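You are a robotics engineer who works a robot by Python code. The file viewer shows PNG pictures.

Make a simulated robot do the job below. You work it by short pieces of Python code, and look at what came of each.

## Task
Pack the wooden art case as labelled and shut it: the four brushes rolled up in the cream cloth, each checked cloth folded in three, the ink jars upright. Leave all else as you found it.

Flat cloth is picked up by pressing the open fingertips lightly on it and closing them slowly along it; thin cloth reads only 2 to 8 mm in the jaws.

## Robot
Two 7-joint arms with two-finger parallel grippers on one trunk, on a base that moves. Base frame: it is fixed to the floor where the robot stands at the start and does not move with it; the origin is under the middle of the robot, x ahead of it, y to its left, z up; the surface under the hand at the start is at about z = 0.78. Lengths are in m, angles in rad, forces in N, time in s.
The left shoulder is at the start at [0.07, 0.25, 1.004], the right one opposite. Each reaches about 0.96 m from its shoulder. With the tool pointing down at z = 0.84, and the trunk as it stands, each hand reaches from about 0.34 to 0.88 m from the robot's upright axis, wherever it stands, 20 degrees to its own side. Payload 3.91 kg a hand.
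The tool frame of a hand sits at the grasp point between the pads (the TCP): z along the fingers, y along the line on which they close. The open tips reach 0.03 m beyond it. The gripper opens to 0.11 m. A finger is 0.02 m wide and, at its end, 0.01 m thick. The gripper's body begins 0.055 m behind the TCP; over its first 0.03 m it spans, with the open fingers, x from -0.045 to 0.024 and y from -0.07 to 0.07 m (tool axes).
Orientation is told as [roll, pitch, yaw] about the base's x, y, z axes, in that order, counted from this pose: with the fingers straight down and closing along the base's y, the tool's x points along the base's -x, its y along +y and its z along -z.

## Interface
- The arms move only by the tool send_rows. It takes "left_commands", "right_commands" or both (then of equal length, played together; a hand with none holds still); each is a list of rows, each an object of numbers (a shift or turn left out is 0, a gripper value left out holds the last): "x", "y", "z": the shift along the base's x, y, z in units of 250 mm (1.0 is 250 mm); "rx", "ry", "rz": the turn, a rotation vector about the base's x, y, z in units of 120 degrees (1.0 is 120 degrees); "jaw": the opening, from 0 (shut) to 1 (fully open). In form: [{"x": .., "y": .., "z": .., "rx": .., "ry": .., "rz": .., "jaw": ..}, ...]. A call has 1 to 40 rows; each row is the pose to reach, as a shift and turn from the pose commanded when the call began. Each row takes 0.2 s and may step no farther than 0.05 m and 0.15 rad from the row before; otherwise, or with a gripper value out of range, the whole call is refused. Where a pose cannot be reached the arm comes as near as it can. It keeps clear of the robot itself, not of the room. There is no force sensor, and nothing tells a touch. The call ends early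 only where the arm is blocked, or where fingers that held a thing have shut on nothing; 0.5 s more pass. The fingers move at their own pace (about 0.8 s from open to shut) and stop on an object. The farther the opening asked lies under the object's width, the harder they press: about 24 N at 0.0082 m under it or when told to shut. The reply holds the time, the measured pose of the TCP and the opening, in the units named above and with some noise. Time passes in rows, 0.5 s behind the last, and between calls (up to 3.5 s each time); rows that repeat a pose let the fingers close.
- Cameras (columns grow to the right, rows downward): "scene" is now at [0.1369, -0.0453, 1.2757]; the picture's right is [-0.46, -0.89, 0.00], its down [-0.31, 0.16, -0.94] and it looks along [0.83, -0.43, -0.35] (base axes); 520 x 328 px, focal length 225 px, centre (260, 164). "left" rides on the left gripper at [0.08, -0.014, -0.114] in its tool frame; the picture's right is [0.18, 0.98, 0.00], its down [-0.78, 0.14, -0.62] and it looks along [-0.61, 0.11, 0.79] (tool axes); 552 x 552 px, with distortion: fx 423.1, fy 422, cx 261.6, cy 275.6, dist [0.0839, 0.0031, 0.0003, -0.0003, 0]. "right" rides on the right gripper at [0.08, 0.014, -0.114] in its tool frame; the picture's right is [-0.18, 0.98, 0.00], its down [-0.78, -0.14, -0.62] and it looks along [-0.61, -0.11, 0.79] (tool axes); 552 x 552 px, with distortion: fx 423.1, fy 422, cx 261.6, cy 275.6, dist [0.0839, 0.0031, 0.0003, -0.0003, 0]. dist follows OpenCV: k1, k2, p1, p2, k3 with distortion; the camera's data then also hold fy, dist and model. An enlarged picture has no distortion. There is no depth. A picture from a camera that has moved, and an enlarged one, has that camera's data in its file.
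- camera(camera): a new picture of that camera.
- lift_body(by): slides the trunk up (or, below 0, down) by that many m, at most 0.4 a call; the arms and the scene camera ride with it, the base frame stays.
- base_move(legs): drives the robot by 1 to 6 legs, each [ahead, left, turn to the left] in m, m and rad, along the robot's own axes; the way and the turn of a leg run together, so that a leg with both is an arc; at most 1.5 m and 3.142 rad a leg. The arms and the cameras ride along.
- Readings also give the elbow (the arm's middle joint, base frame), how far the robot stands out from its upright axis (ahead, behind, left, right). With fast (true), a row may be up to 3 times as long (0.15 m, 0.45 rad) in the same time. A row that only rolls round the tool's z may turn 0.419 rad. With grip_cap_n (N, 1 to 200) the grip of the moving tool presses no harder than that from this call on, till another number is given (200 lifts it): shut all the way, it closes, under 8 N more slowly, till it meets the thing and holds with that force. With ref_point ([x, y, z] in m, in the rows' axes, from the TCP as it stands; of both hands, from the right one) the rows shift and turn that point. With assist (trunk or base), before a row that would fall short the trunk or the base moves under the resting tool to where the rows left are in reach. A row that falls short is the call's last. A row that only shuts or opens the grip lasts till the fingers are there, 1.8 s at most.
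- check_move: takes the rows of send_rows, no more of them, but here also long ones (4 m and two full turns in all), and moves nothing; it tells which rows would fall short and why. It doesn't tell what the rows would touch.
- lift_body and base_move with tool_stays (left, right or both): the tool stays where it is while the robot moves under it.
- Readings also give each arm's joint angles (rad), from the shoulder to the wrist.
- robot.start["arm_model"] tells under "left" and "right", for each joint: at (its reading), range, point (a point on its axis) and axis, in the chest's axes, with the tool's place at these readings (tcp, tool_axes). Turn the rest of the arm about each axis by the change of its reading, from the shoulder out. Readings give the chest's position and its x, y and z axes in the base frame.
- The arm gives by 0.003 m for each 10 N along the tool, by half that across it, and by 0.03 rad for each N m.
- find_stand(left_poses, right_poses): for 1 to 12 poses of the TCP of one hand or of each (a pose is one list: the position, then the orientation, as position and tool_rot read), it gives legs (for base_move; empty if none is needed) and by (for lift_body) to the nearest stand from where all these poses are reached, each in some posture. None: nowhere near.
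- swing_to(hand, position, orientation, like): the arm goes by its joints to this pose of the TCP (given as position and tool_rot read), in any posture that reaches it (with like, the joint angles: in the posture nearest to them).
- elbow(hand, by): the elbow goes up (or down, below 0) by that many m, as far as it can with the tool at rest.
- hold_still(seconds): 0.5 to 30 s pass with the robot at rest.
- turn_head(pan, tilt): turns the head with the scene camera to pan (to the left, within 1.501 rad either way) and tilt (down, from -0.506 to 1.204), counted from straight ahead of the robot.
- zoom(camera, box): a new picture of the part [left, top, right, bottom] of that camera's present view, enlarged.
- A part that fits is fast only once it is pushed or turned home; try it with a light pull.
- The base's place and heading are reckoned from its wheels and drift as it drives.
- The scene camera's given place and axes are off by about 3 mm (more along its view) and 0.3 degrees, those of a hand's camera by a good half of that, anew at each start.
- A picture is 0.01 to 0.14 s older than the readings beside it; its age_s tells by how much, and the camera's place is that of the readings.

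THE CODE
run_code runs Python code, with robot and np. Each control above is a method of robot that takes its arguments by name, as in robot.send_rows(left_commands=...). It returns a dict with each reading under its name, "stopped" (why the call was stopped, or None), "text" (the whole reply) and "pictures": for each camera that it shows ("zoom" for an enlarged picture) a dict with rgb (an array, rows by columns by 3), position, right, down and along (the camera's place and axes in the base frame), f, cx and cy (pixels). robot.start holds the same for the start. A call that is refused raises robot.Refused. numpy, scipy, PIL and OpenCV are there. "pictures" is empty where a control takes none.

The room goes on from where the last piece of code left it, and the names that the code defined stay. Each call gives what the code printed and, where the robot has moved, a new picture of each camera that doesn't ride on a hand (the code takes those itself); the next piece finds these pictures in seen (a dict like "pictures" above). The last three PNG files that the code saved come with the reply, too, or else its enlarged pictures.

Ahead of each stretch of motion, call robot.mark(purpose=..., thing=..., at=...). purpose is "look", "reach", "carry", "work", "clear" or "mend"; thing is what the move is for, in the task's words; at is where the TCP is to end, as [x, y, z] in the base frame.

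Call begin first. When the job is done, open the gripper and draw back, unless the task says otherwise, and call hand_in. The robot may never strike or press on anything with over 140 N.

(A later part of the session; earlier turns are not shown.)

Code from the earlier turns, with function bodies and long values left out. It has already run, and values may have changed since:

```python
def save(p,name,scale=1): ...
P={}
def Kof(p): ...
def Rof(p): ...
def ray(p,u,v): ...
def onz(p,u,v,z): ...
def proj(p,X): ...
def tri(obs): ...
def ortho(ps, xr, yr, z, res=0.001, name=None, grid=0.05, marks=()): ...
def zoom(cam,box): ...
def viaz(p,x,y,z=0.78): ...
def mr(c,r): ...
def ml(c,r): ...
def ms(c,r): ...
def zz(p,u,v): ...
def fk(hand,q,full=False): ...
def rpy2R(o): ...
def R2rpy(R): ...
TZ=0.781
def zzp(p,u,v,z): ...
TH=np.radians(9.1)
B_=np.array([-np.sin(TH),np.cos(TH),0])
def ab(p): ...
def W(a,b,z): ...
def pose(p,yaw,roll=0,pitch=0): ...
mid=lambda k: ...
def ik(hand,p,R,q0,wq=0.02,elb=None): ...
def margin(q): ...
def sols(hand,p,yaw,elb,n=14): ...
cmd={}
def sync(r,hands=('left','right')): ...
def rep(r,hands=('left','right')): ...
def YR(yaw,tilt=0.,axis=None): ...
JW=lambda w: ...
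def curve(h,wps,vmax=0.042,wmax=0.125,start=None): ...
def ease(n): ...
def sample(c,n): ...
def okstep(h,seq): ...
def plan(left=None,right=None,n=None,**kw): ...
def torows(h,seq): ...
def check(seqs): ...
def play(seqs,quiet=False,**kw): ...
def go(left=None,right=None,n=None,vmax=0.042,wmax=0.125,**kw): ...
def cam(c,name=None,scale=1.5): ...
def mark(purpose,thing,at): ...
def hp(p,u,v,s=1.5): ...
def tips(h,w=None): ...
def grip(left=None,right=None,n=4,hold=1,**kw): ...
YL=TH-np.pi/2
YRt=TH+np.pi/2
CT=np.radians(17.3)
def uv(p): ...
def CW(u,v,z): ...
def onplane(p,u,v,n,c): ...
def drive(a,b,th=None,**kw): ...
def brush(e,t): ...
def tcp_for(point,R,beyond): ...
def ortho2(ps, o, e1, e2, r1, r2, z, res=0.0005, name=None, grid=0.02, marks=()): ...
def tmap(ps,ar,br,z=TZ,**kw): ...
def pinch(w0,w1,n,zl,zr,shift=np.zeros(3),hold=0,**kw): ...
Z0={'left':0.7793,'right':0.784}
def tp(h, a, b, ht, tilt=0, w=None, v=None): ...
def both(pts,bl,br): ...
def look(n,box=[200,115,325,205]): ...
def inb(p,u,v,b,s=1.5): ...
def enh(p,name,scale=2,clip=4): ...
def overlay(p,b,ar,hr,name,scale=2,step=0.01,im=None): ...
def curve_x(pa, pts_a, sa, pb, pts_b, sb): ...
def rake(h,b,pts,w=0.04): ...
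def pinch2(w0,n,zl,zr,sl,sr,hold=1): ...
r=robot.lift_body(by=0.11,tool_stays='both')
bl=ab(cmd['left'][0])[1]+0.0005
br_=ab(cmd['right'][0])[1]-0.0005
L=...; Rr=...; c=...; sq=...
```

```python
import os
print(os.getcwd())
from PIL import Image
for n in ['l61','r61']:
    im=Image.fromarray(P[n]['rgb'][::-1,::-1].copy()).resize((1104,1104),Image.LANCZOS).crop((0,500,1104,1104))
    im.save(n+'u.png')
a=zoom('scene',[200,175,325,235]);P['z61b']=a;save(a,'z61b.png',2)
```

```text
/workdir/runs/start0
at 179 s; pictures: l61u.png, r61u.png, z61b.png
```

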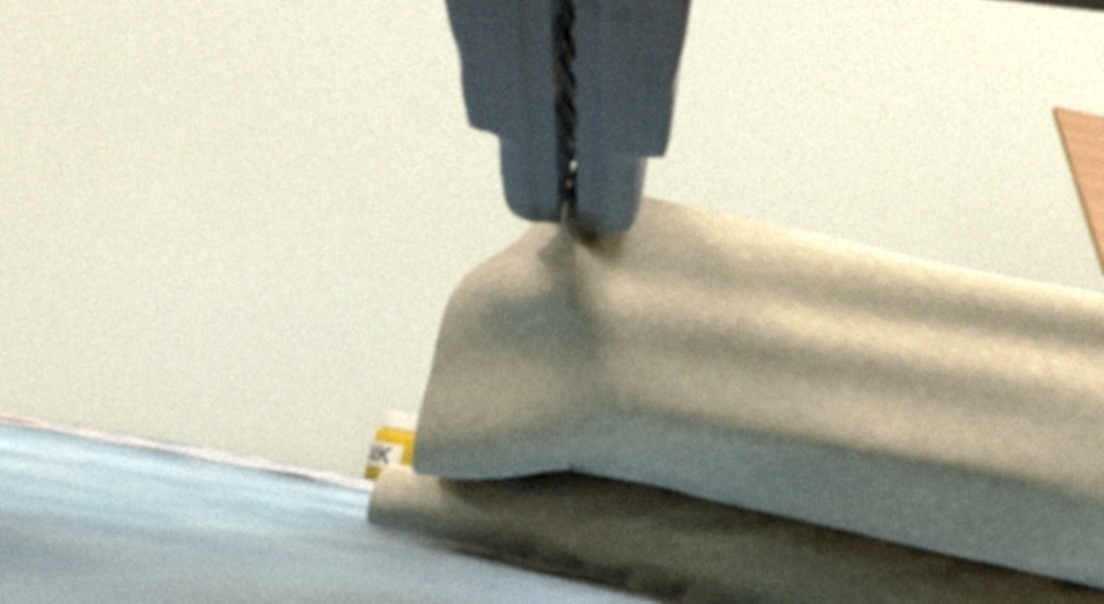

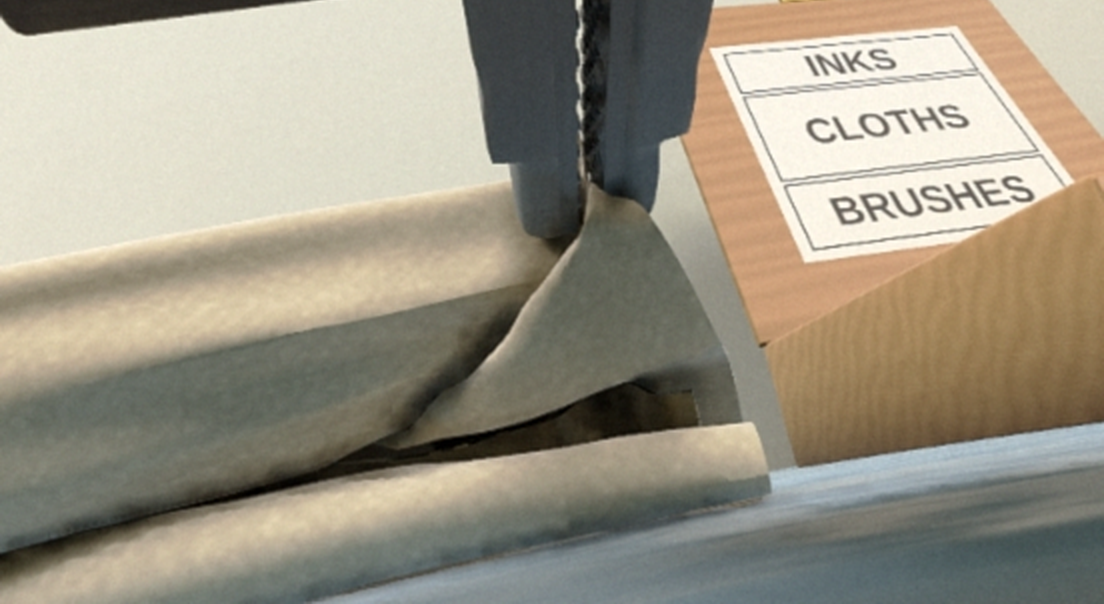

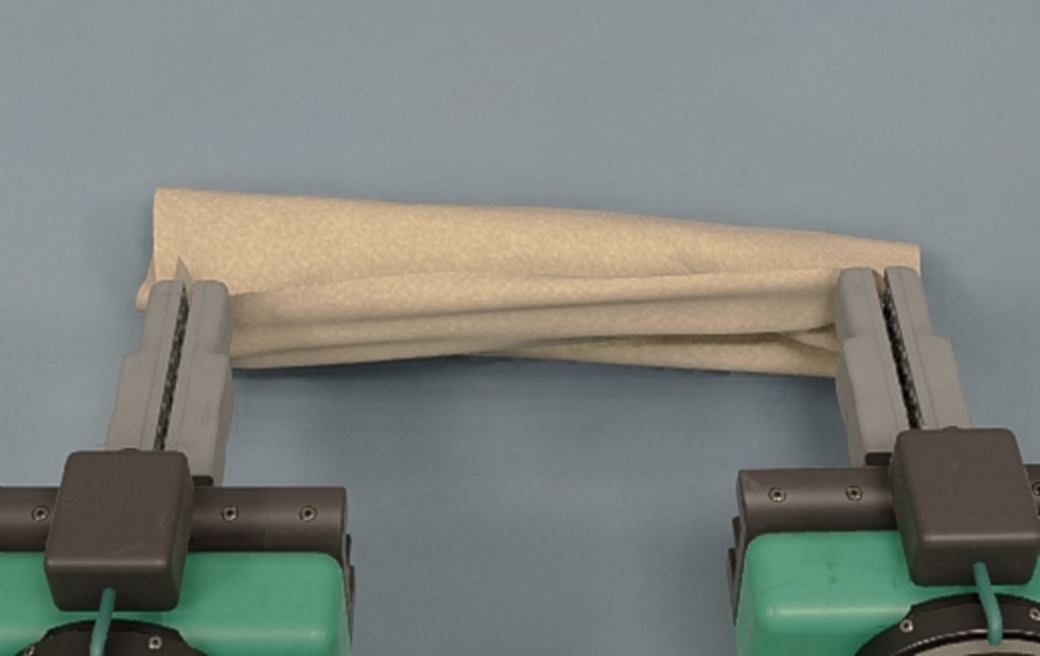

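```python
print(bl,br_)
L=[tp('left',0.312,bl,0.049,80,None,0.012),tp('left',0.295,bl,0.03,80,None,0.012)]
Rr=[tp('right',0.322,br_,0.046,80,None,0.012),tp('right',0.308,br_,0.028,80,None,0.012)]
s=plan(L,Rr);c=check(s)
```

```text
-0.0929 -0.3083
5 rows: every row is in reach
at 179 s; pictures: scene
```

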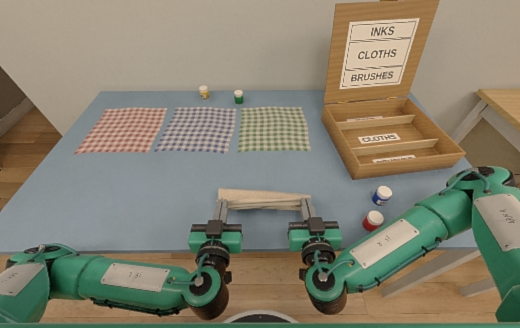

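```python
mark('work','cream cloth',L[-1][0])
play(s)
def look2(n,box=[200,175,325,235],flip=True):
    for h in ('left','right'):
        k=h[0]+str(n);p=cam(h);P[k]=p
        im=Image.fromarray(p['rgb'][::-1,::-1].copy()).resize((1104,1104),Image.LANCZOS).crop((0,500,1104,1104)); im.save(k+'u.png')
    a=zoom('scene',box);P['z%s'%n]=a;save(a,'z%s.png'%n,2)
look2(62)
```

```text
left [ 0.2766 -0.0497  0.8154] ab [ 0.2653 -0.0928] err [-0.2  0.   0.9] rot [ -0.5 -79.8   9.1] open 0.0018 q [ 0.49  0.61 -1.64  2.36 -0.96 -1.72  1.46] el [0.0739, 0.2899, 0.8161]
right [ 0.3236 -0.2601  0.8181] ab [ 0.2784 -0.308 ] err [-0.1  0.3  0.9] rot [  2.3 -80.1   7.3] open 0.003 q [ 0.95  0.6  -2.07  2.39 -0.74 -1.94  1.78] el [0.3251, -0.605, 0.9119]
t 180.3 base [-0.0814, -0.198, 0.149] chest [-0.0793, -0.1997, 1.117]
at 180 s; pictures: scene, l62u.png, r62u.png, z62.png
```

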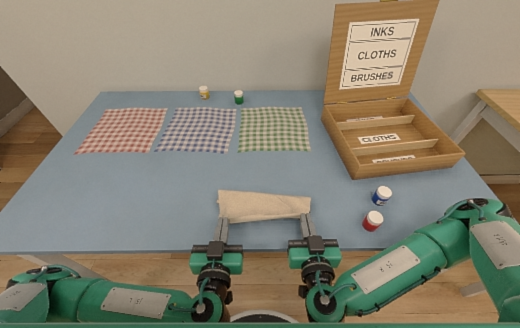

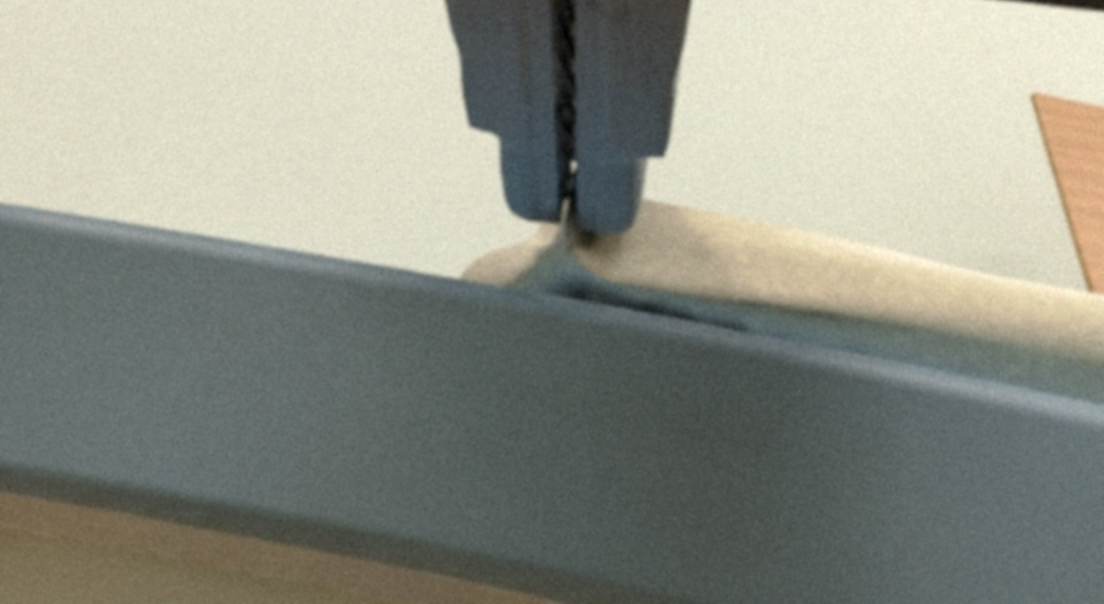

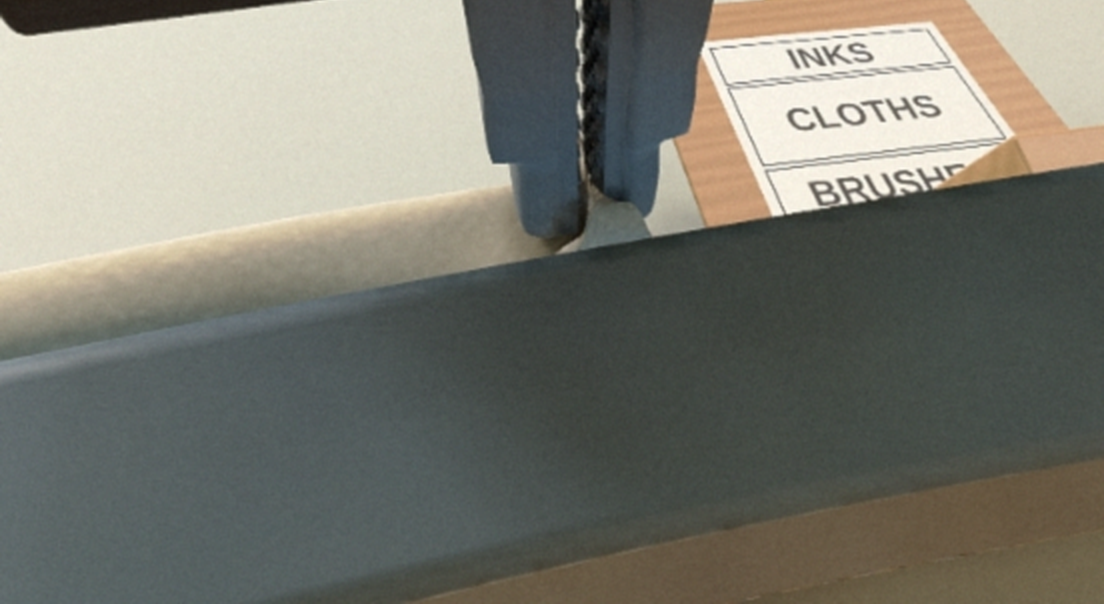

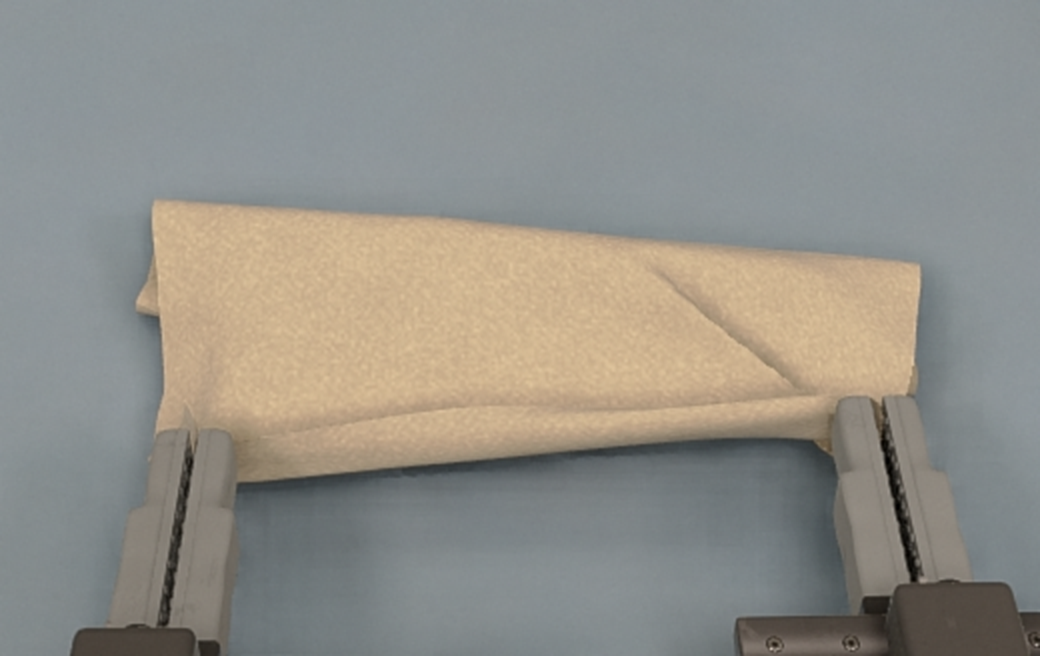

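```python
L=[tp('left',0.284,bl,0.023,80,0,0.008),tp('left',0.279,bl,0.022,80,0.02,0.003),tp('left',0.252,bl,0.03,79,0.03,0.015),tp('left',0.25,bl+0.01,0.075,65,0.04),tp('left',0.29,bl+0.035,0.15,35,0.04)]
Rr=[tp('right',0.298,br_,0.021,80,0,0.008),tp('right',0.293,br_,0.02,80,0.02,0.003),tp('right',0.264,br_,0.028,79,0.03,0.015),tp('right',0.26,br_,0.075,65,0.05),tp('right',0.29,br_+0.015,0.15,35,0.07)]
s=plan(L,Rr);c=check(s)
for h in s:
    print(h)
    for p,R,j in s[h]:
        t=p+0.03*R[:,2];print(np.round(ab(t),3),round(t[2]-Z0[h],3),round(np.degrees(np.arccos(-R[2,2]))),round(j*0.11,3))
```

```text
14 rows: left hand would fall short: row 8, 9, 10, 11, 12, 13, 14 (row 8: the arm would meet the robot's body; short by 0.03 m and 0.14 rad; the last pose is in reach with the trunk moved by -0.15 m; with assist the robot looks for a place from which the rows are in reach)
right hand would fall short: row 8, 9, 10, 11, 12, 13, 14 (row 8: the arm would meet the robot's body; short by 0.027 m and 0.122 rad; the last pose is in reach with the trunk moved by -0.15 m; with assist the robot looks for a place from which the rows are in reach)
left
[ 0.292 -0.093] 0.028 80 0.0
[ 0.287 -0.093] 0.024 80 0.0
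[ 0.283 -0.093] 0.023 80 0.002
[ 0.28  -0.093] 0.022 80 0.016
[ 0.272 -0.093] 0.023 80 0.024
[ 0.255 -0.093] 0.027 79 0.028
[ 0.251 -0.092] 0.039 77 0.033
[ 0.25  -0.086] 0.064 69 0.039
[ 0.25 -0.08] 0.084 62 0.04
[ 0.255 -0.075] 0.102 55 0.04
[ 0.263 -0.069] 0.12 48 0.04
[ 0.275 -0.064] 0.136 42 0.04
[ 0.285 -0.06 ] 0.146 37 0.04
[ 0.29  -0.058] 0.15 35 0.04
right
[ 0.305 -0.308] 0.026 80 0.0
[ 0.3   -0.308] 0.022 80 0.0
[ 0.296 -0.308] 0.021 80 0.004
[ 0.294 -0.308] 0.02 80 0.018
[ 0.284 -0.308] 0.021 80 0.024
[ 0.267 -0.308] 0.025 79 0.028
[ 0.263 -0.308] 0.037 77 0.035
[ 0.261 -0.308] 0.063 69 0.046
[ 0.26  -0.308] 0.084 62 0.053
[ 0.263 -0.306] 0.103 55 0.059
[ 0.269 -0.303] 0.12 48 0.064
[ 0.278 -0.299] 0.136 42 0.068
[ 0.286 -0.295] 0.146 37 0.07
[ 0.29  -0.293] 0.15 35 0.07
at 180 s; pictures: scene
```

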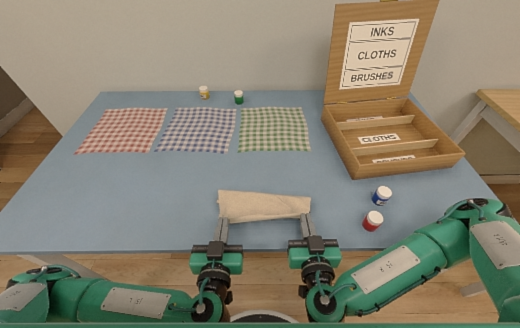

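```python
L=[tp('left',0.284,bl,0.023,80,0,0.008),tp('left',0.279,bl,0.022,80,0.02,0.003),tp('left',0.260,bl,0.026,79,0.03,0.012),tp('left',0.275,bl+0.005,0.06,70,0.04),tp('left',0.32,bl+0.02,0.11,50,0.04),tp('left',0.38,bl+0.05,0.14,25,0.04)]
Rr=[tp('right',0.298,br_,0.021,80,0,0.008),tp('right',0.293,br_,0.02,80,0.02,0.003),tp('right',0.272,br_,0.024,79,0.03,0.012),tp('right',0.283,br_,0.06,70,0.05),tp('right',0.32,br_+0.005,0.11,50,0.07),tp('right',0.365,br_+0.02,0.14,25,0.08)]
s=plan(L,Rr);c=check(s)
for h in s:
    print(h)
    for p,R,j in s[h]:
        t=p+0.03*R[:,2];print(np.round(ab(t),3),round(t[2]-Z0[h],3),round(np.degrees(np.arccos(-R[2,2]))),round(j*0.11,3))
```

```text
15 rows: left hand would fall short: row 7, 8, 9, 10, 11, 12, 13, 14, 15 (row 7: the arm would meet the robot's body; short by 0.014 m and 0.052 rad; another posture of the arm reaches the last pose; with assist the robot looks for a place from which the rows are in reach)
right hand would fall short: row 7, 8, 9, 10, 11, 12, 13, 14, 15 (row 7: the arm would meet the robot's body; short by 0.005 m and 0.017 rad; another posture of the arm reaches the last pose; with assist the robot looks for a place from which the rows are in reach)
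left
[ 0.292 -0.093] 0.028 80 0.0
[ 0.286 -0.093] 0.024 80 0.0
[ 0.282 -0.093] 0.023 80 0.003
[ 0.28  -0.093] 0.022 80 0.017
[ 0.271 -0.093] 0.023 80 0.024
[ 0.26  -0.093] 0.026 79 0.03
[ 0.27 -0.09] 0.05 73 0.039
[ 0.284 -0.085] 0.073 66 0.04
[ 0.299 -0.08 ] 0.091 59 0.04
[ 0.315 -0.075] 0.106 52 0.04
[ 0.331 -0.068] 0.117 45 0.04
[ 0.347 -0.061] 0.127 39 0.04
[ 0.363 -0.052] 0.135 32 0.04
[ 0.375 -0.046] 0.139 27 0.04
[ 0.38  -0.043] 0.14 25 0.04
right
[ 0.305 -0.308] 0.026 80 0.0
[ 0.3   -0.308] 0.022 80 0.0
[ 0.296 -0.308] 0.02 80 0.004
[ 0.294 -0.308] 0.02 80 0.018
[ 0.284 -0.308] 0.021 80 0.024
[ 0.272 -0.308] 0.024 79 0.029
[ 0.279 -0.308] 0.049 73 0.045
[ 0.29  -0.308] 0.073 66 0.056
[ 0.302 -0.306] 0.091 59 0.063
[ 0.316 -0.304] 0.106 52 0.069
[ 0.328 -0.301] 0.117 45 0.073
[ 0.341 -0.298] 0.127 39 0.076
[ 0.353 -0.293] 0.135 32 0.079
[ 0.361 -0.29 ] 0.139 27 0.08
[ 0.365 -0.288] 0.14 25 0.08
at 180 s; pictures: scene
```

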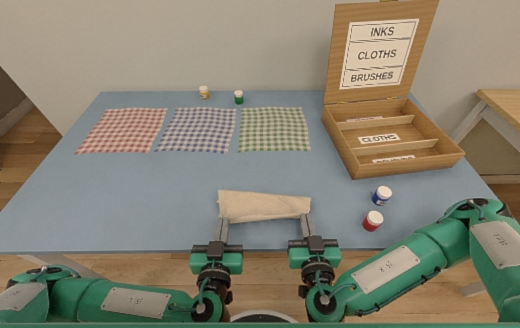

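```python
L=[tp('left',0.284,bl,0.023,80,0,0.008),tp('left',0.279,bl,0.022,80,0.02,0.003),tp('left',0.258,bl,0.024,80,0.03,0.012)]
Rr=[tp('right',0.298,br_,0.021,80,0,0.008),tp('right',0.293,br_,0.02,80,0.02,0.003),tp('right',0.270,br_,0.022,80,0.03,0.012)]
s=plan(L,Rr);c=robot.check_move(**{h+'_commands':torows(h,q) for h,q in s.items()});print(c['text'][:300])
if 'every row' in c['text']:
    mark('clear','cream cloth',L[-1][0])
    play(s)
    look2(63)
```

```text
every row is in reach
left [ 0.2406 -0.0533  0.8094] ab [ 0.2291 -0.0907] err [0.3 2.3 0.9] rot [  0.  -79.6   9.1] open 0.0283 q [ 0.37  0.6  -1.64  2.38 -1.08 -1.73  1.42] el [0.037, 0.284, 0.7989]
right [ 0.2872 -0.2678  0.8114] ab [ 0.2412 -0.3099] err [ 1.  -1.4  0.2] rot [  1.2 -80.2   7.7] open 0.0288 q [ 0.7   0.65 -1.94  2.4  -0.95 -1.89  1.62] el [0.263, -0.63, 0.86]
t 182.2 base [-0.0814, -0.198, 0.149] chest [-0.0797, -0.1998, 1.1171]
at 182 s; pictures: scene, l63u.png, r63u.png, z63.png
```

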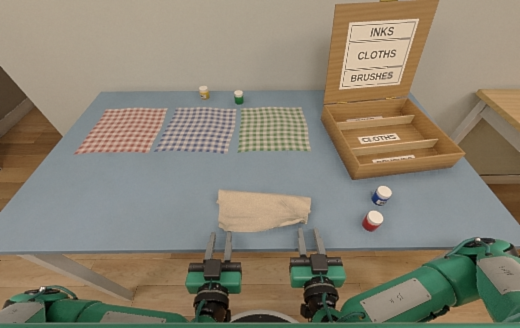

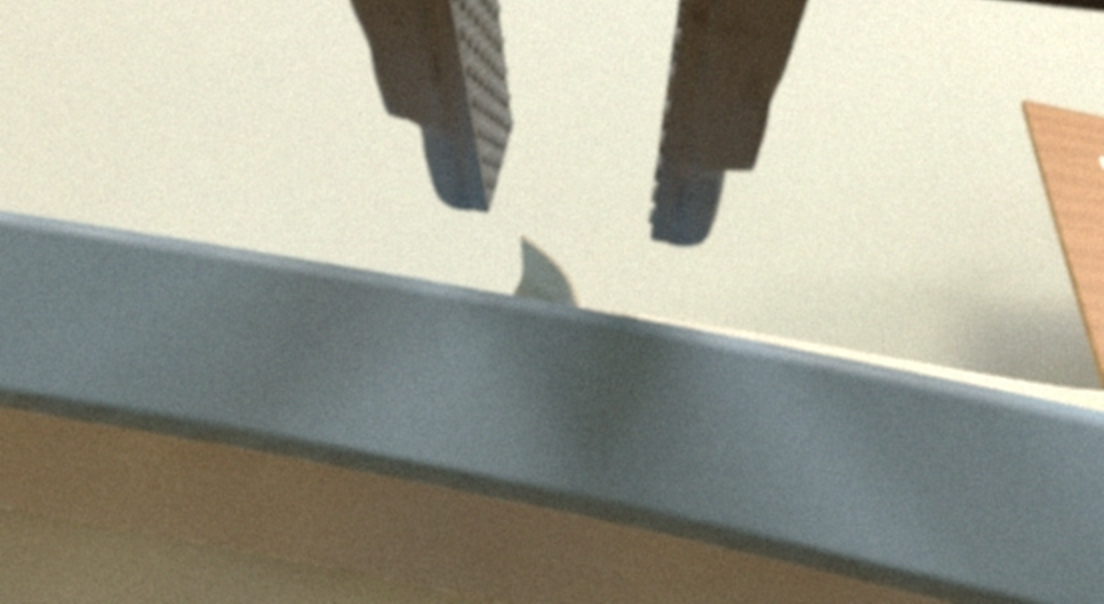

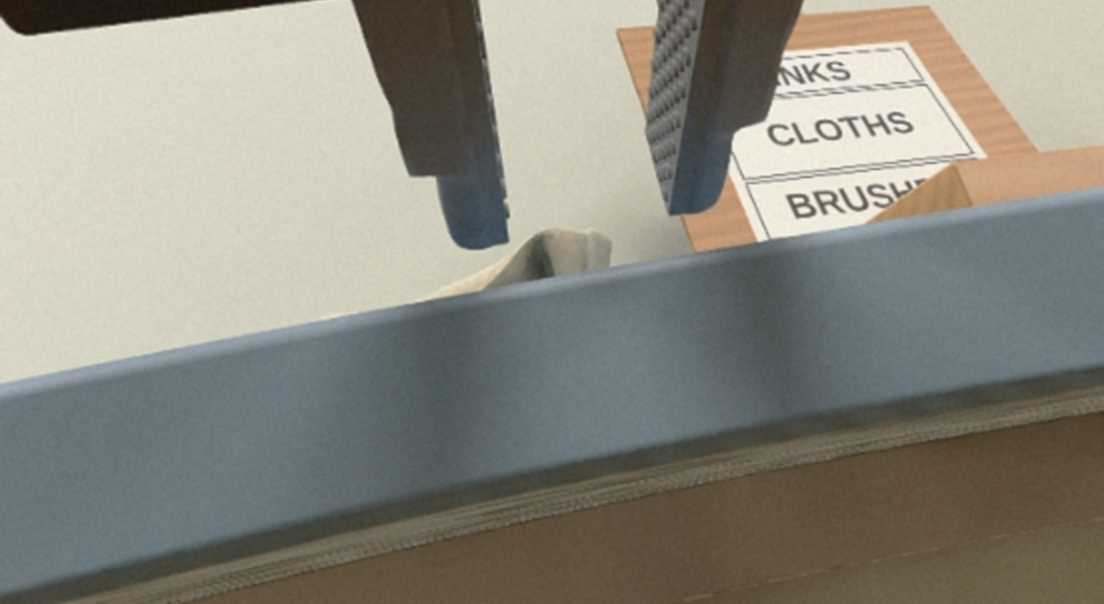

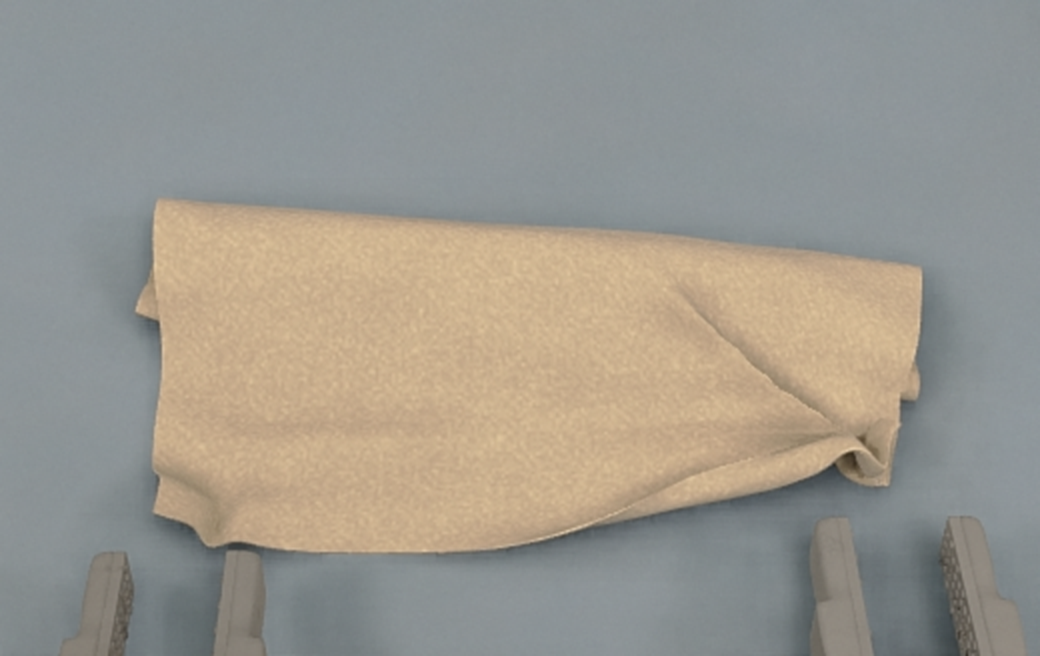

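```python
p=P['z63']
for nm,(u,v,h) in dict(farL=(160,200,0.015),farM=(540,226,0.018),farM2=(680,238,0.018),farR=(920,267,0.015),nearL=(137,312,0.003),nearR=(917,400,0.004),tailL=(153,513,0.002),tailM=(420,552,0.002),tailM2=(680,510,0.004),tailR=(888,485,0.002)).items():
    print(nm,np.round(ab(zzp(p,u,v,TZ+h)),4))
mark('clear','cream cloth',cmd['right'][0]+[0,0,0.1])
r=robot.lift_body(by=0.10);sync(r);rep(r)
look2(64,[200,195,325,255])
```

```text
farL [ 0.3997 -0.0672]
farM [ 0.3858 -0.2017]
farM2 [ 0.3805 -0.2502]
farR [ 0.3701 -0.3325]
nearL [ 0.3612 -0.062 ]
nearR [ 0.3251 -0.3264]
tailL [ 0.2874 -0.0759]
tailM [ 0.2737 -0.1618]
tailM2 [ 0.2864 -0.2447]
tailR [ 0.2956 -0.3129]
left [ 0.2401 -0.0537  0.9083] ab [ 0.2286 -0.091 ] err [0. 0. 0.] rot [  0.1 -79.6   9. ] open 0.0283 q [ 0.37  0.6  -1.65  2.38 -1.09 -1.73  1.42] el [0.037, 0.2841, 0.8979]
right [ 0.2875 -0.2681  0.9109] ab [ 0.2415 -0.3102] err [0. 0. 0.] rot [  1.2 -80.2   7.7] open 0.0288 q [ 0.7   0.65 -1.94  2.41 -0.95 -1.89  1.62] el [0.2629, -0.63, 0.959]
t 184.0 base [-0.0814, -0.198, 0.149] chest [-0.0792, -0.1994, 1.2163]
at 184 s; pictures: scene, l64u.png, r64u.png, z64.png
```

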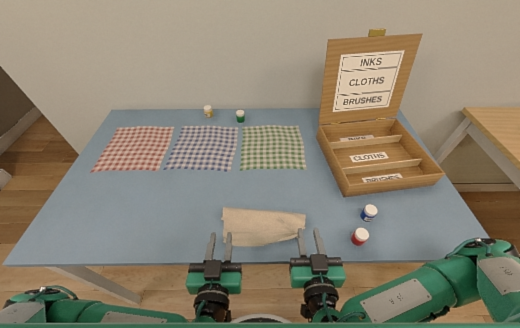

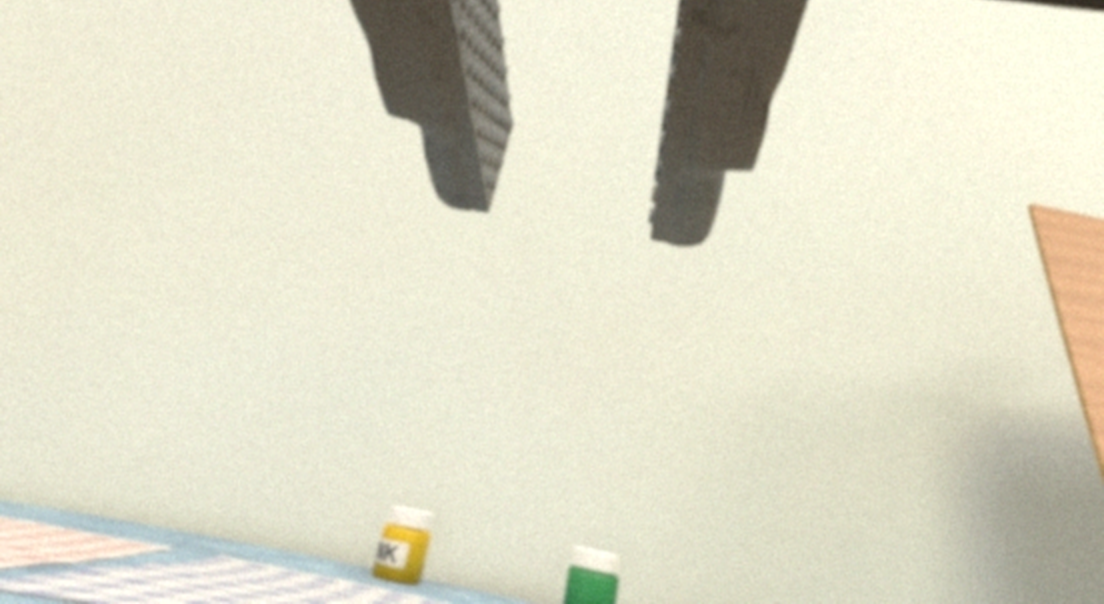

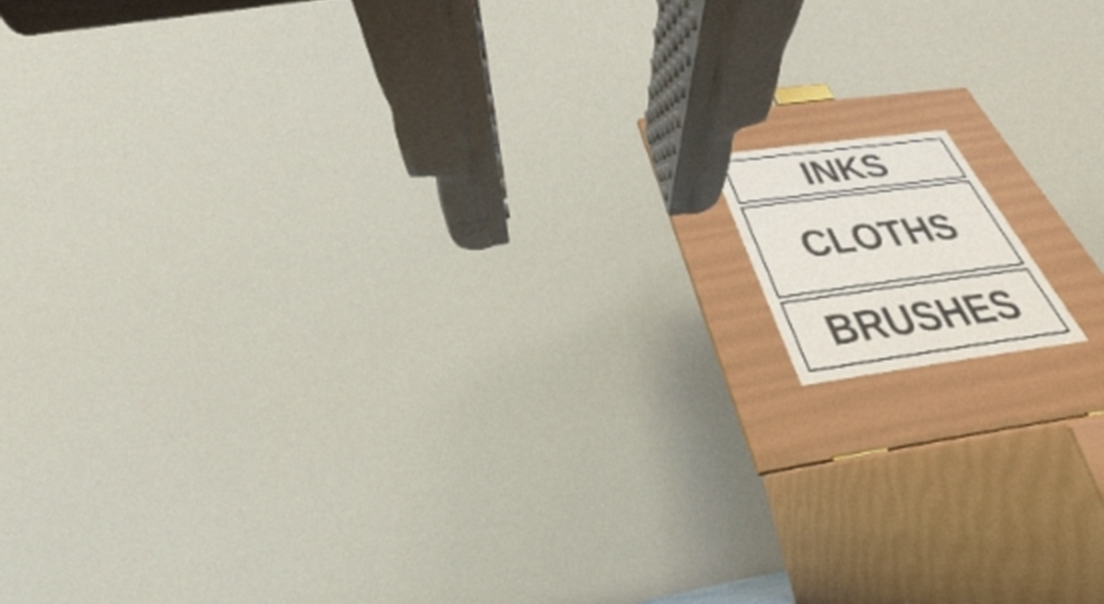

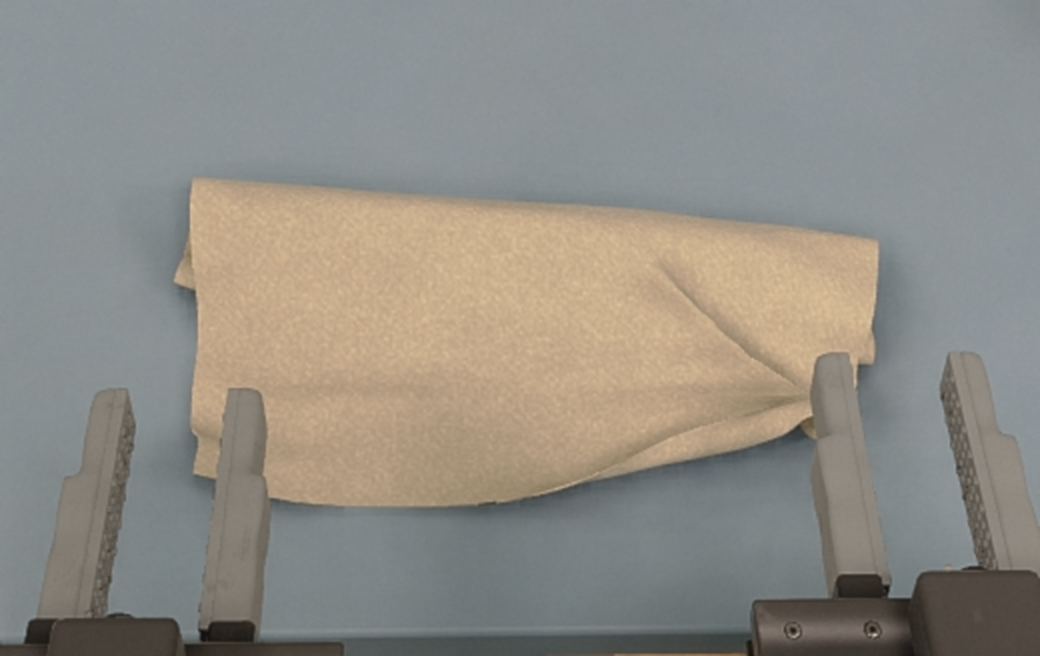

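```python
def pose(h,a,b,ht,yaw,tilt=0,w=None,v=None,axis=None):
    R=YR(yaw,np.radians(-tilt),B_ if axis is None else axis)
    p=W(a,b,Z0[h]+ht)-0.03*R[:,2]
    return (p,R,w) if v is None else (p,R,w,v)
print(np.degrees([YL,YRt,TH,CT]))
YROLL=TH-np.radians(7.1)+np.pi/2
L=[pose('left',0.36,-0.075,0.125,TH-0.15,62,0.034),pose('left',0.47,-0.055,0.135,TH-0.7,28,0.034),pose('left',0.55,-0.05,0.13,YL,0,0.034)]
Rr=[pose('right',0.345,-0.30,0.115,TH+0.15,60,0.05),pose('right',0.385,-0.25,0.10,TH+0.7,25,0.07),pose('right',0.3655,-0.195,0.075,YROLL,0,0.072)]
s=plan(L,Rr);c=check(s)
for h in s:
    print(h)
    for p,R,j in s[h]:
        t=p+0.03*R[:,2];cm=p+R@np.array([0.08,0,-0.114]);print(np.round(ab(t),3),round(t[2]-Z0[h],3),round(np.degrees(np.arccos(-R[2,2]))),round(j*0.11,3),'cam',np.round(ab(cm),3),round(cm[2]-TZ,3))
```

```text
[-80.9  99.1   9.1  17.3]
19 rows: every row is in reach
left
[ 0.275 -0.088] 0.124 77 0.031 cam [ 0.117 -0.087] 0.077
[ 0.308 -0.083] 0.124 72 0.032 cam [ 0.147 -0.078] 0.092
[ 0.344 -0.078] 0.125 65 0.034 cam [ 0.18  -0.068] 0.111
[ 0.371 -0.073] 0.126 59 0.034 cam [ 0.207 -0.059] 0.129
[ 0.393 -0.069] 0.127 53 0.034 cam [ 0.231 -0.049] 0.149
[ 0.412 -0.065] 0.129 48 0.034 cam [ 0.254 -0.039] 0.169
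[ 0.428 -0.062] 0.132 42 0.034 cam [ 0.278 -0.029] 0.189
[ 0.443 -0.059] 0.134 36 0.034 cam [ 0.301 -0.02 ] 0.206
[ 0.457 -0.057] 0.135 32 0.034 cam [ 0.325 -0.011] 0.221
[ 0.47  -0.055] 0.135 28 0.034 cam [ 0.348 -0.004] 0.232
[ 0.483 -0.054] 0.134 25 0.034 cam [0.371 0.003] 0.24
[ 0.495 -0.053] 0.133 21 0.034 cam [0.396 0.01 ] 0.247
[ 0.506 -0.052] 0.133 18 0.034 cam [0.421 0.016] 0.255
[ 0.517 -0.051] 0.132 14 0.034 cam [0.447 0.022] 0.261
[ 0.527 -0.05 ] 0.132 10 0.034 cam [0.473 0.026] 0.266
[ 0.535 -0.05 ] 0.131 7 0.034 cam [0.499 0.029] 0.269
[ 0.543 -0.05 ] 0.131 3 0.034 cam [0.525 0.03 ] 0.272
[ 0.548 -0.05 ] 0.13 1 0.034 cam [0.543 0.03 ] 0.272
[ 0.55 -0.05] 0.13 0 0.034 cam [0.55 0.03] 0.272
right
[ 0.283 -0.31 ] 0.121 78 0.033 cam [ 0.125 -0.31 ] 0.077
[ 0.305 -0.308] 0.119 72 0.039 cam [ 0.143 -0.311] 0.09
[ 0.329 -0.305] 0.117 66 0.045 cam [ 0.165 -0.312] 0.106
[ 0.345 -0.3  ] 0.115 60 0.05 cam [ 0.181 -0.312] 0.121
[ 0.355 -0.294] 0.112 54 0.054 cam [ 0.192 -0.311] 0.136
[ 0.364 -0.287] 0.11 49 0.058 cam [ 0.205 -0.31 ] 0.151
[ 0.372 -0.28 ] 0.107 43 0.062 cam [ 0.219 -0.309] 0.165
[ 0.378 -0.272] 0.105 37 0.065 cam [ 0.233 -0.307] 0.179
[ 0.382 -0.264] 0.103 32 0.067 cam [ 0.247 -0.306] 0.191
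[ 0.384 -0.256] 0.101 28 0.069 cam [ 0.26  -0.304] 0.201
[ 0.385 -0.249] 0.1 24 0.07 cam [ 0.27  -0.301] 0.209
[ 0.385 -0.241] 0.098 21 0.071 cam [ 0.281 -0.299] 0.215
[ 0.384 -0.233] 0.095 18 0.071 cam [ 0.293 -0.297] 0.22
[ 0.382 -0.225] 0.092 14 0.071 cam [ 0.305 -0.294] 0.223
[ 0.38  -0.218] 0.088 11 0.072 cam [ 0.318 -0.291] 0.225
[ 0.376 -0.21 ] 0.084 7 0.072 cam [ 0.331 -0.287] 0.226
[ 0.372 -0.203] 0.079 4 0.072 cam [ 0.344 -0.281] 0.225
[ 0.368 -0.197] 0.076 1 0.072 cam [ 0.352 -0.277] 0.223
[ 0.366 -0.195] 0.075 0 0.072 cam [ 0.356 -0.274] 0.222
at 184 s; pictures: scene
```

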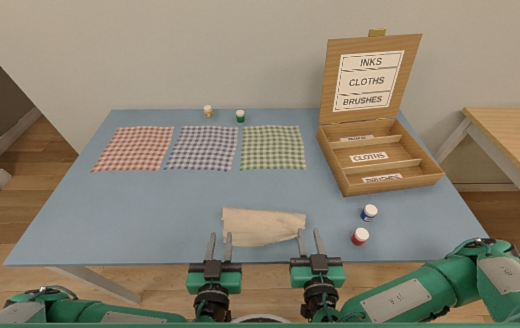

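```python
mark('reach','brush roll',pose('right',0.3655,-0.195,0.002,YROLL)[0])
play(s)
cam('right','r65');cam('left','l65')
a=zoom('scene',[200,180,325,260]);P['z65']=a;save(a,'z65.png',2)
```

```text
left [0.5516 0.0387 0.9396] ab [ 0.5508 -0.049 ] err [0.6 1.1 0.3] rot [  0.   -0.6 -81.1] open 0.0324 q [ 1.2   0.48 -1.22  1.45  1.22 -1.69 -0.67] el [0.262, 0.274, 1.0919]
right [ 0.3915 -0.134   0.8902] ab [ 0.3654 -0.1942] err [-0.2  0.7  1.2] rot [-0.2  0.  92.2] open 0.0706 q [ 1.14  0.36 -1.44  1.87  1.16 -1.66  0.01] el [0.3859, -0.5049, 1.059]
t 188.1 base [-0.0814, -0.198, 0.149] chest [-0.0767, -0.1987, 1.2174]
at 188 s; pictures: scene, r65.png, l65.png, z65.png
```

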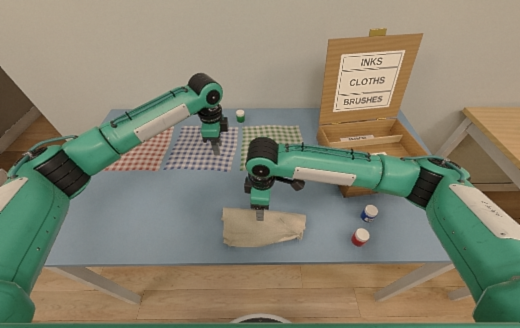

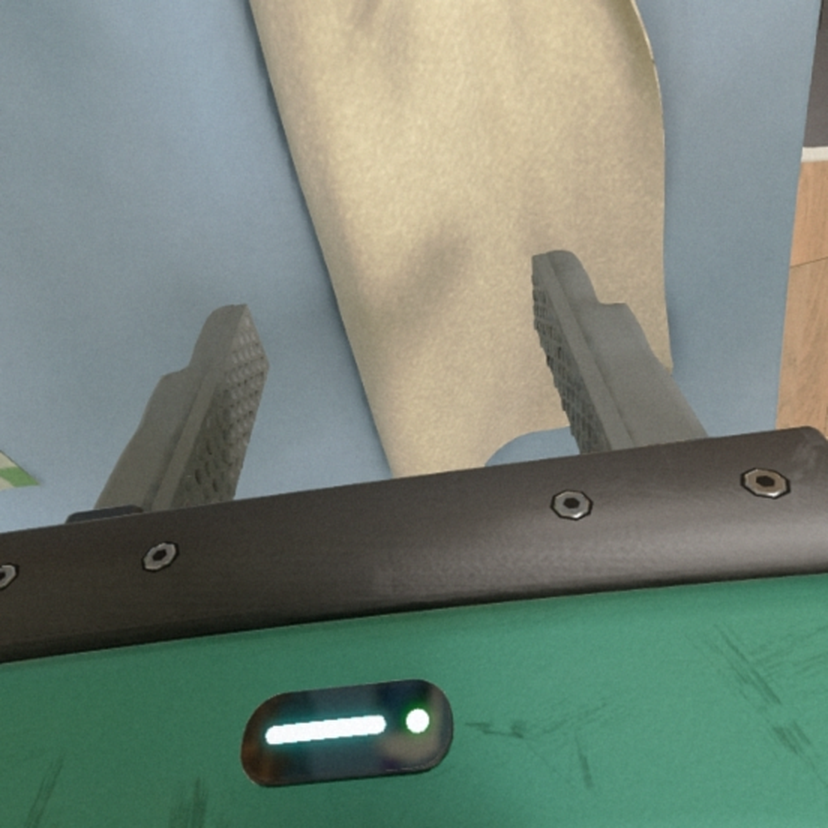

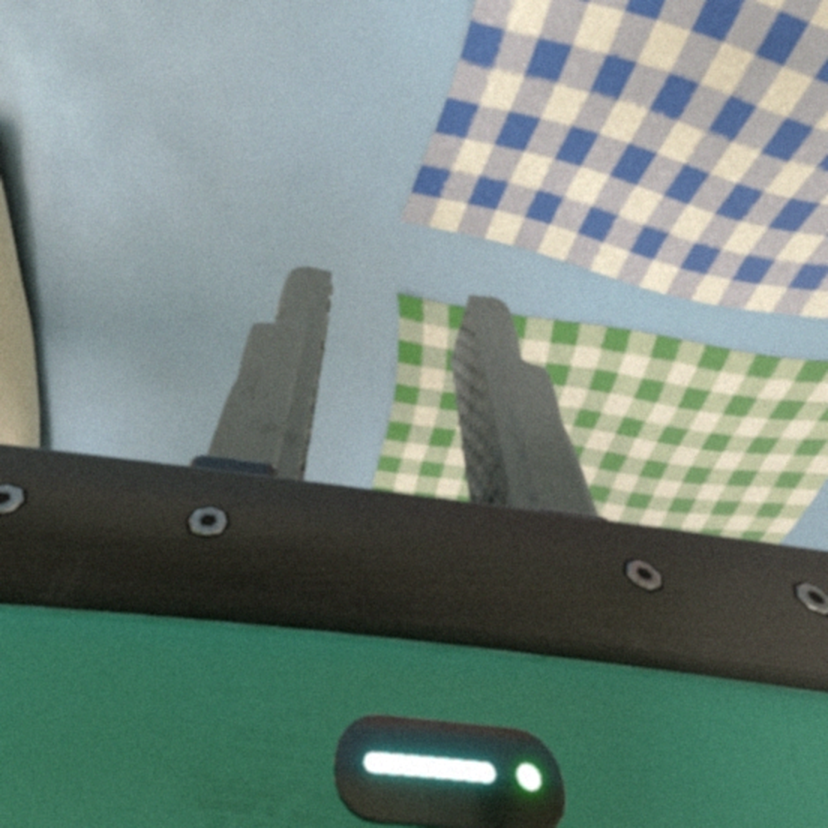

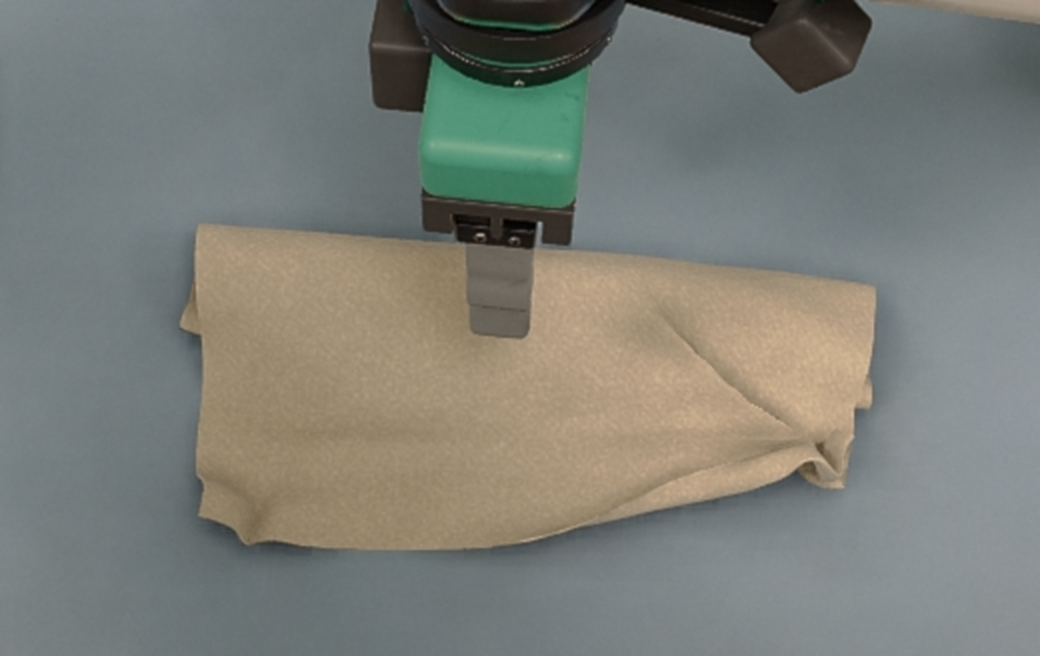

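```python
p=P['r65']
for (u,v) in [(252,5),(300,180),(345,320),(390,470)]:
    print([np.round(ab(onz(*hp(p,u,v),TZ+h)),4) for h in (0.005,0.015,0.025)])
for (u,v) in [(662,100),(668,300),(560,430),(490,460)]:
    print([np.round(ab(onz(*hp(p,u,v),TZ+h)),4) for h in (0.002,0.02)])
from PIL import ImageDraw
def overlay(p,pts,name,s=1.5):
    im=Image.fromarray(p['rgb']).resize((int(p['rgb'].shape[1]*s),int(p['rgb'].shape[0]*s)),Image.LANCZOS);d=ImageDraw.Draw(im)
    for q in proj(p,pts):
        x,y=(q+0.5)*s-0.5;d.ellipse([x-3,y-3,x+3,y+3],outline=(255,0,0),width=2)
    im.save(name)
T=tips('right');T[:,2]=TZ+0.003
overlay(p,T,'o.png')
```

```text
[array([ 0.3866, -0.2609]), array([ 0.3845, -0.2614]), array([ 0.3824, -0.2619])]
[array([ 0.3923, -0.2128]), array([ 0.39  , -0.2155]), array([ 0.3876, -0.2182])]
[array([ 0.3962, -0.1582]), array([ 0.3937, -0.1634]), array([ 0.3911, -0.1686])]
[array([ 0.4034, -0.0763]), array([ 0.4005, -0.0853]), array([ 0.3977, -0.0942])]
[array([ 0.2759, -0.2001]), array([ 0.2812, -0.206 ])]
[array([ 0.2759, -0.1279]), array([ 0.2812, -0.1395])]
[array([ 0.3238, -0.0749]), array([ 0.3252, -0.0909])]
[array([ 0.3575, -0.0661]), array([ 0.3561, -0.0828])]
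at 188 s; pictures: o.png
```

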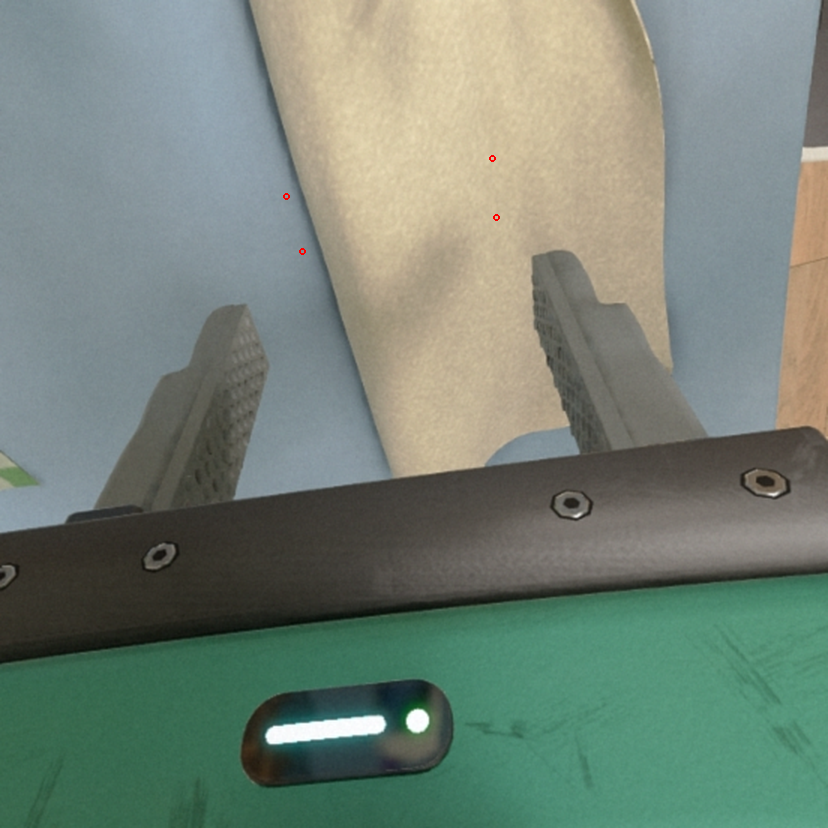

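```python
go(right=[pose('right',0.361,-0.195,0.03,YROLL,0,0.082,0.03),pose('right',0.360,-0.195,0.001,YROLL,0,0.082,0.012)])
cam('right','r66')
a=zoom('scene',[200,180,325,260]);P['z66']=a;save(a,'z66.png',2)
```

```text
right [ 0.3862 -0.135   0.816 ] ab [ 0.36   -0.1944] err [-0.1  0.6  1. ] rot [-0.1  0.  92.1] open 0.0817 q [ 1.05  0.36 -1.53  1.8   1.06 -1.54 -0.02] el [0.372, -0.506, 1.028]
t 189.3 base [-0.0814, -0.198, 0.149] chest [-0.0768, -0.1985, 1.2162]
at 189 s; pictures: scene, r66.png, z66.png
```

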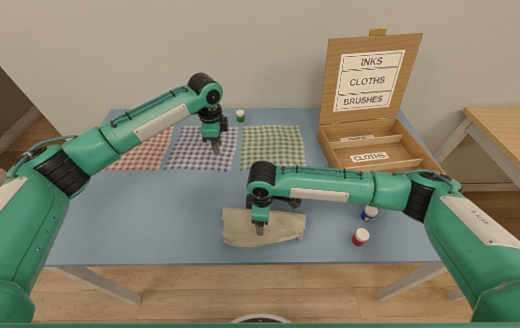

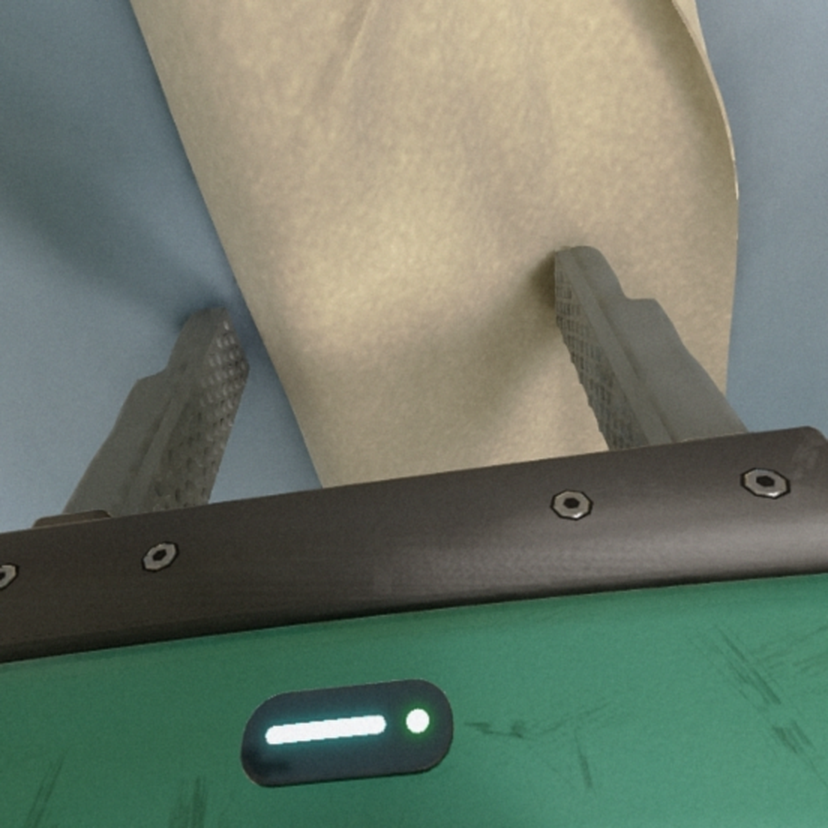

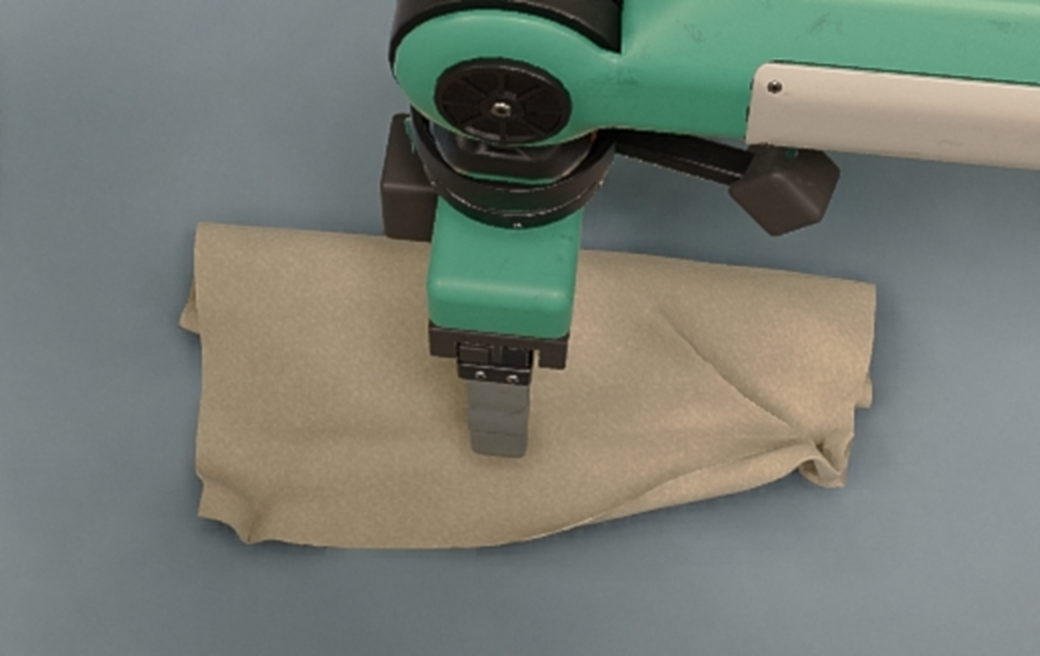

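```python
p0,R0,j0=cmd['right'];p0=p0.copy();p0[2]=0.8142
dirA=np.array([np.cos(YROLL-np.pi/2),np.sin(YROLL-np.pi/2),0])
ws=np.linspace(0.082,0.024,9)[1:]
seq=[(p0+dirA*min(0.007,(0.082-w)/4),R0,JW(w)) for w in ws];seq+=[seq[-1]]
play({'right':seq},grip_cap_n=15)
cam('right','r67')
a=zoom('scene',[200,180,325,260]);P['z67']=a;save(a,'z67.png',2)
```

```text
right [ 0.3934 -0.1347  0.8148] ab [ 0.3671 -0.1952] err [0.1 0.7 0.6] rot [-0.1  0.1 92.2] open 0.0324 q [ 1.06  0.35 -1.52  1.78  1.07 -1.54 -0.04] el [0.3718, -0.5051, 1.029]
t 192.6 base [-0.0814, -0.198, 0.149] chest [-0.0768, -0.1985, 1.2162]
at 193 s; pictures: scene, r67.png, z67.png
```

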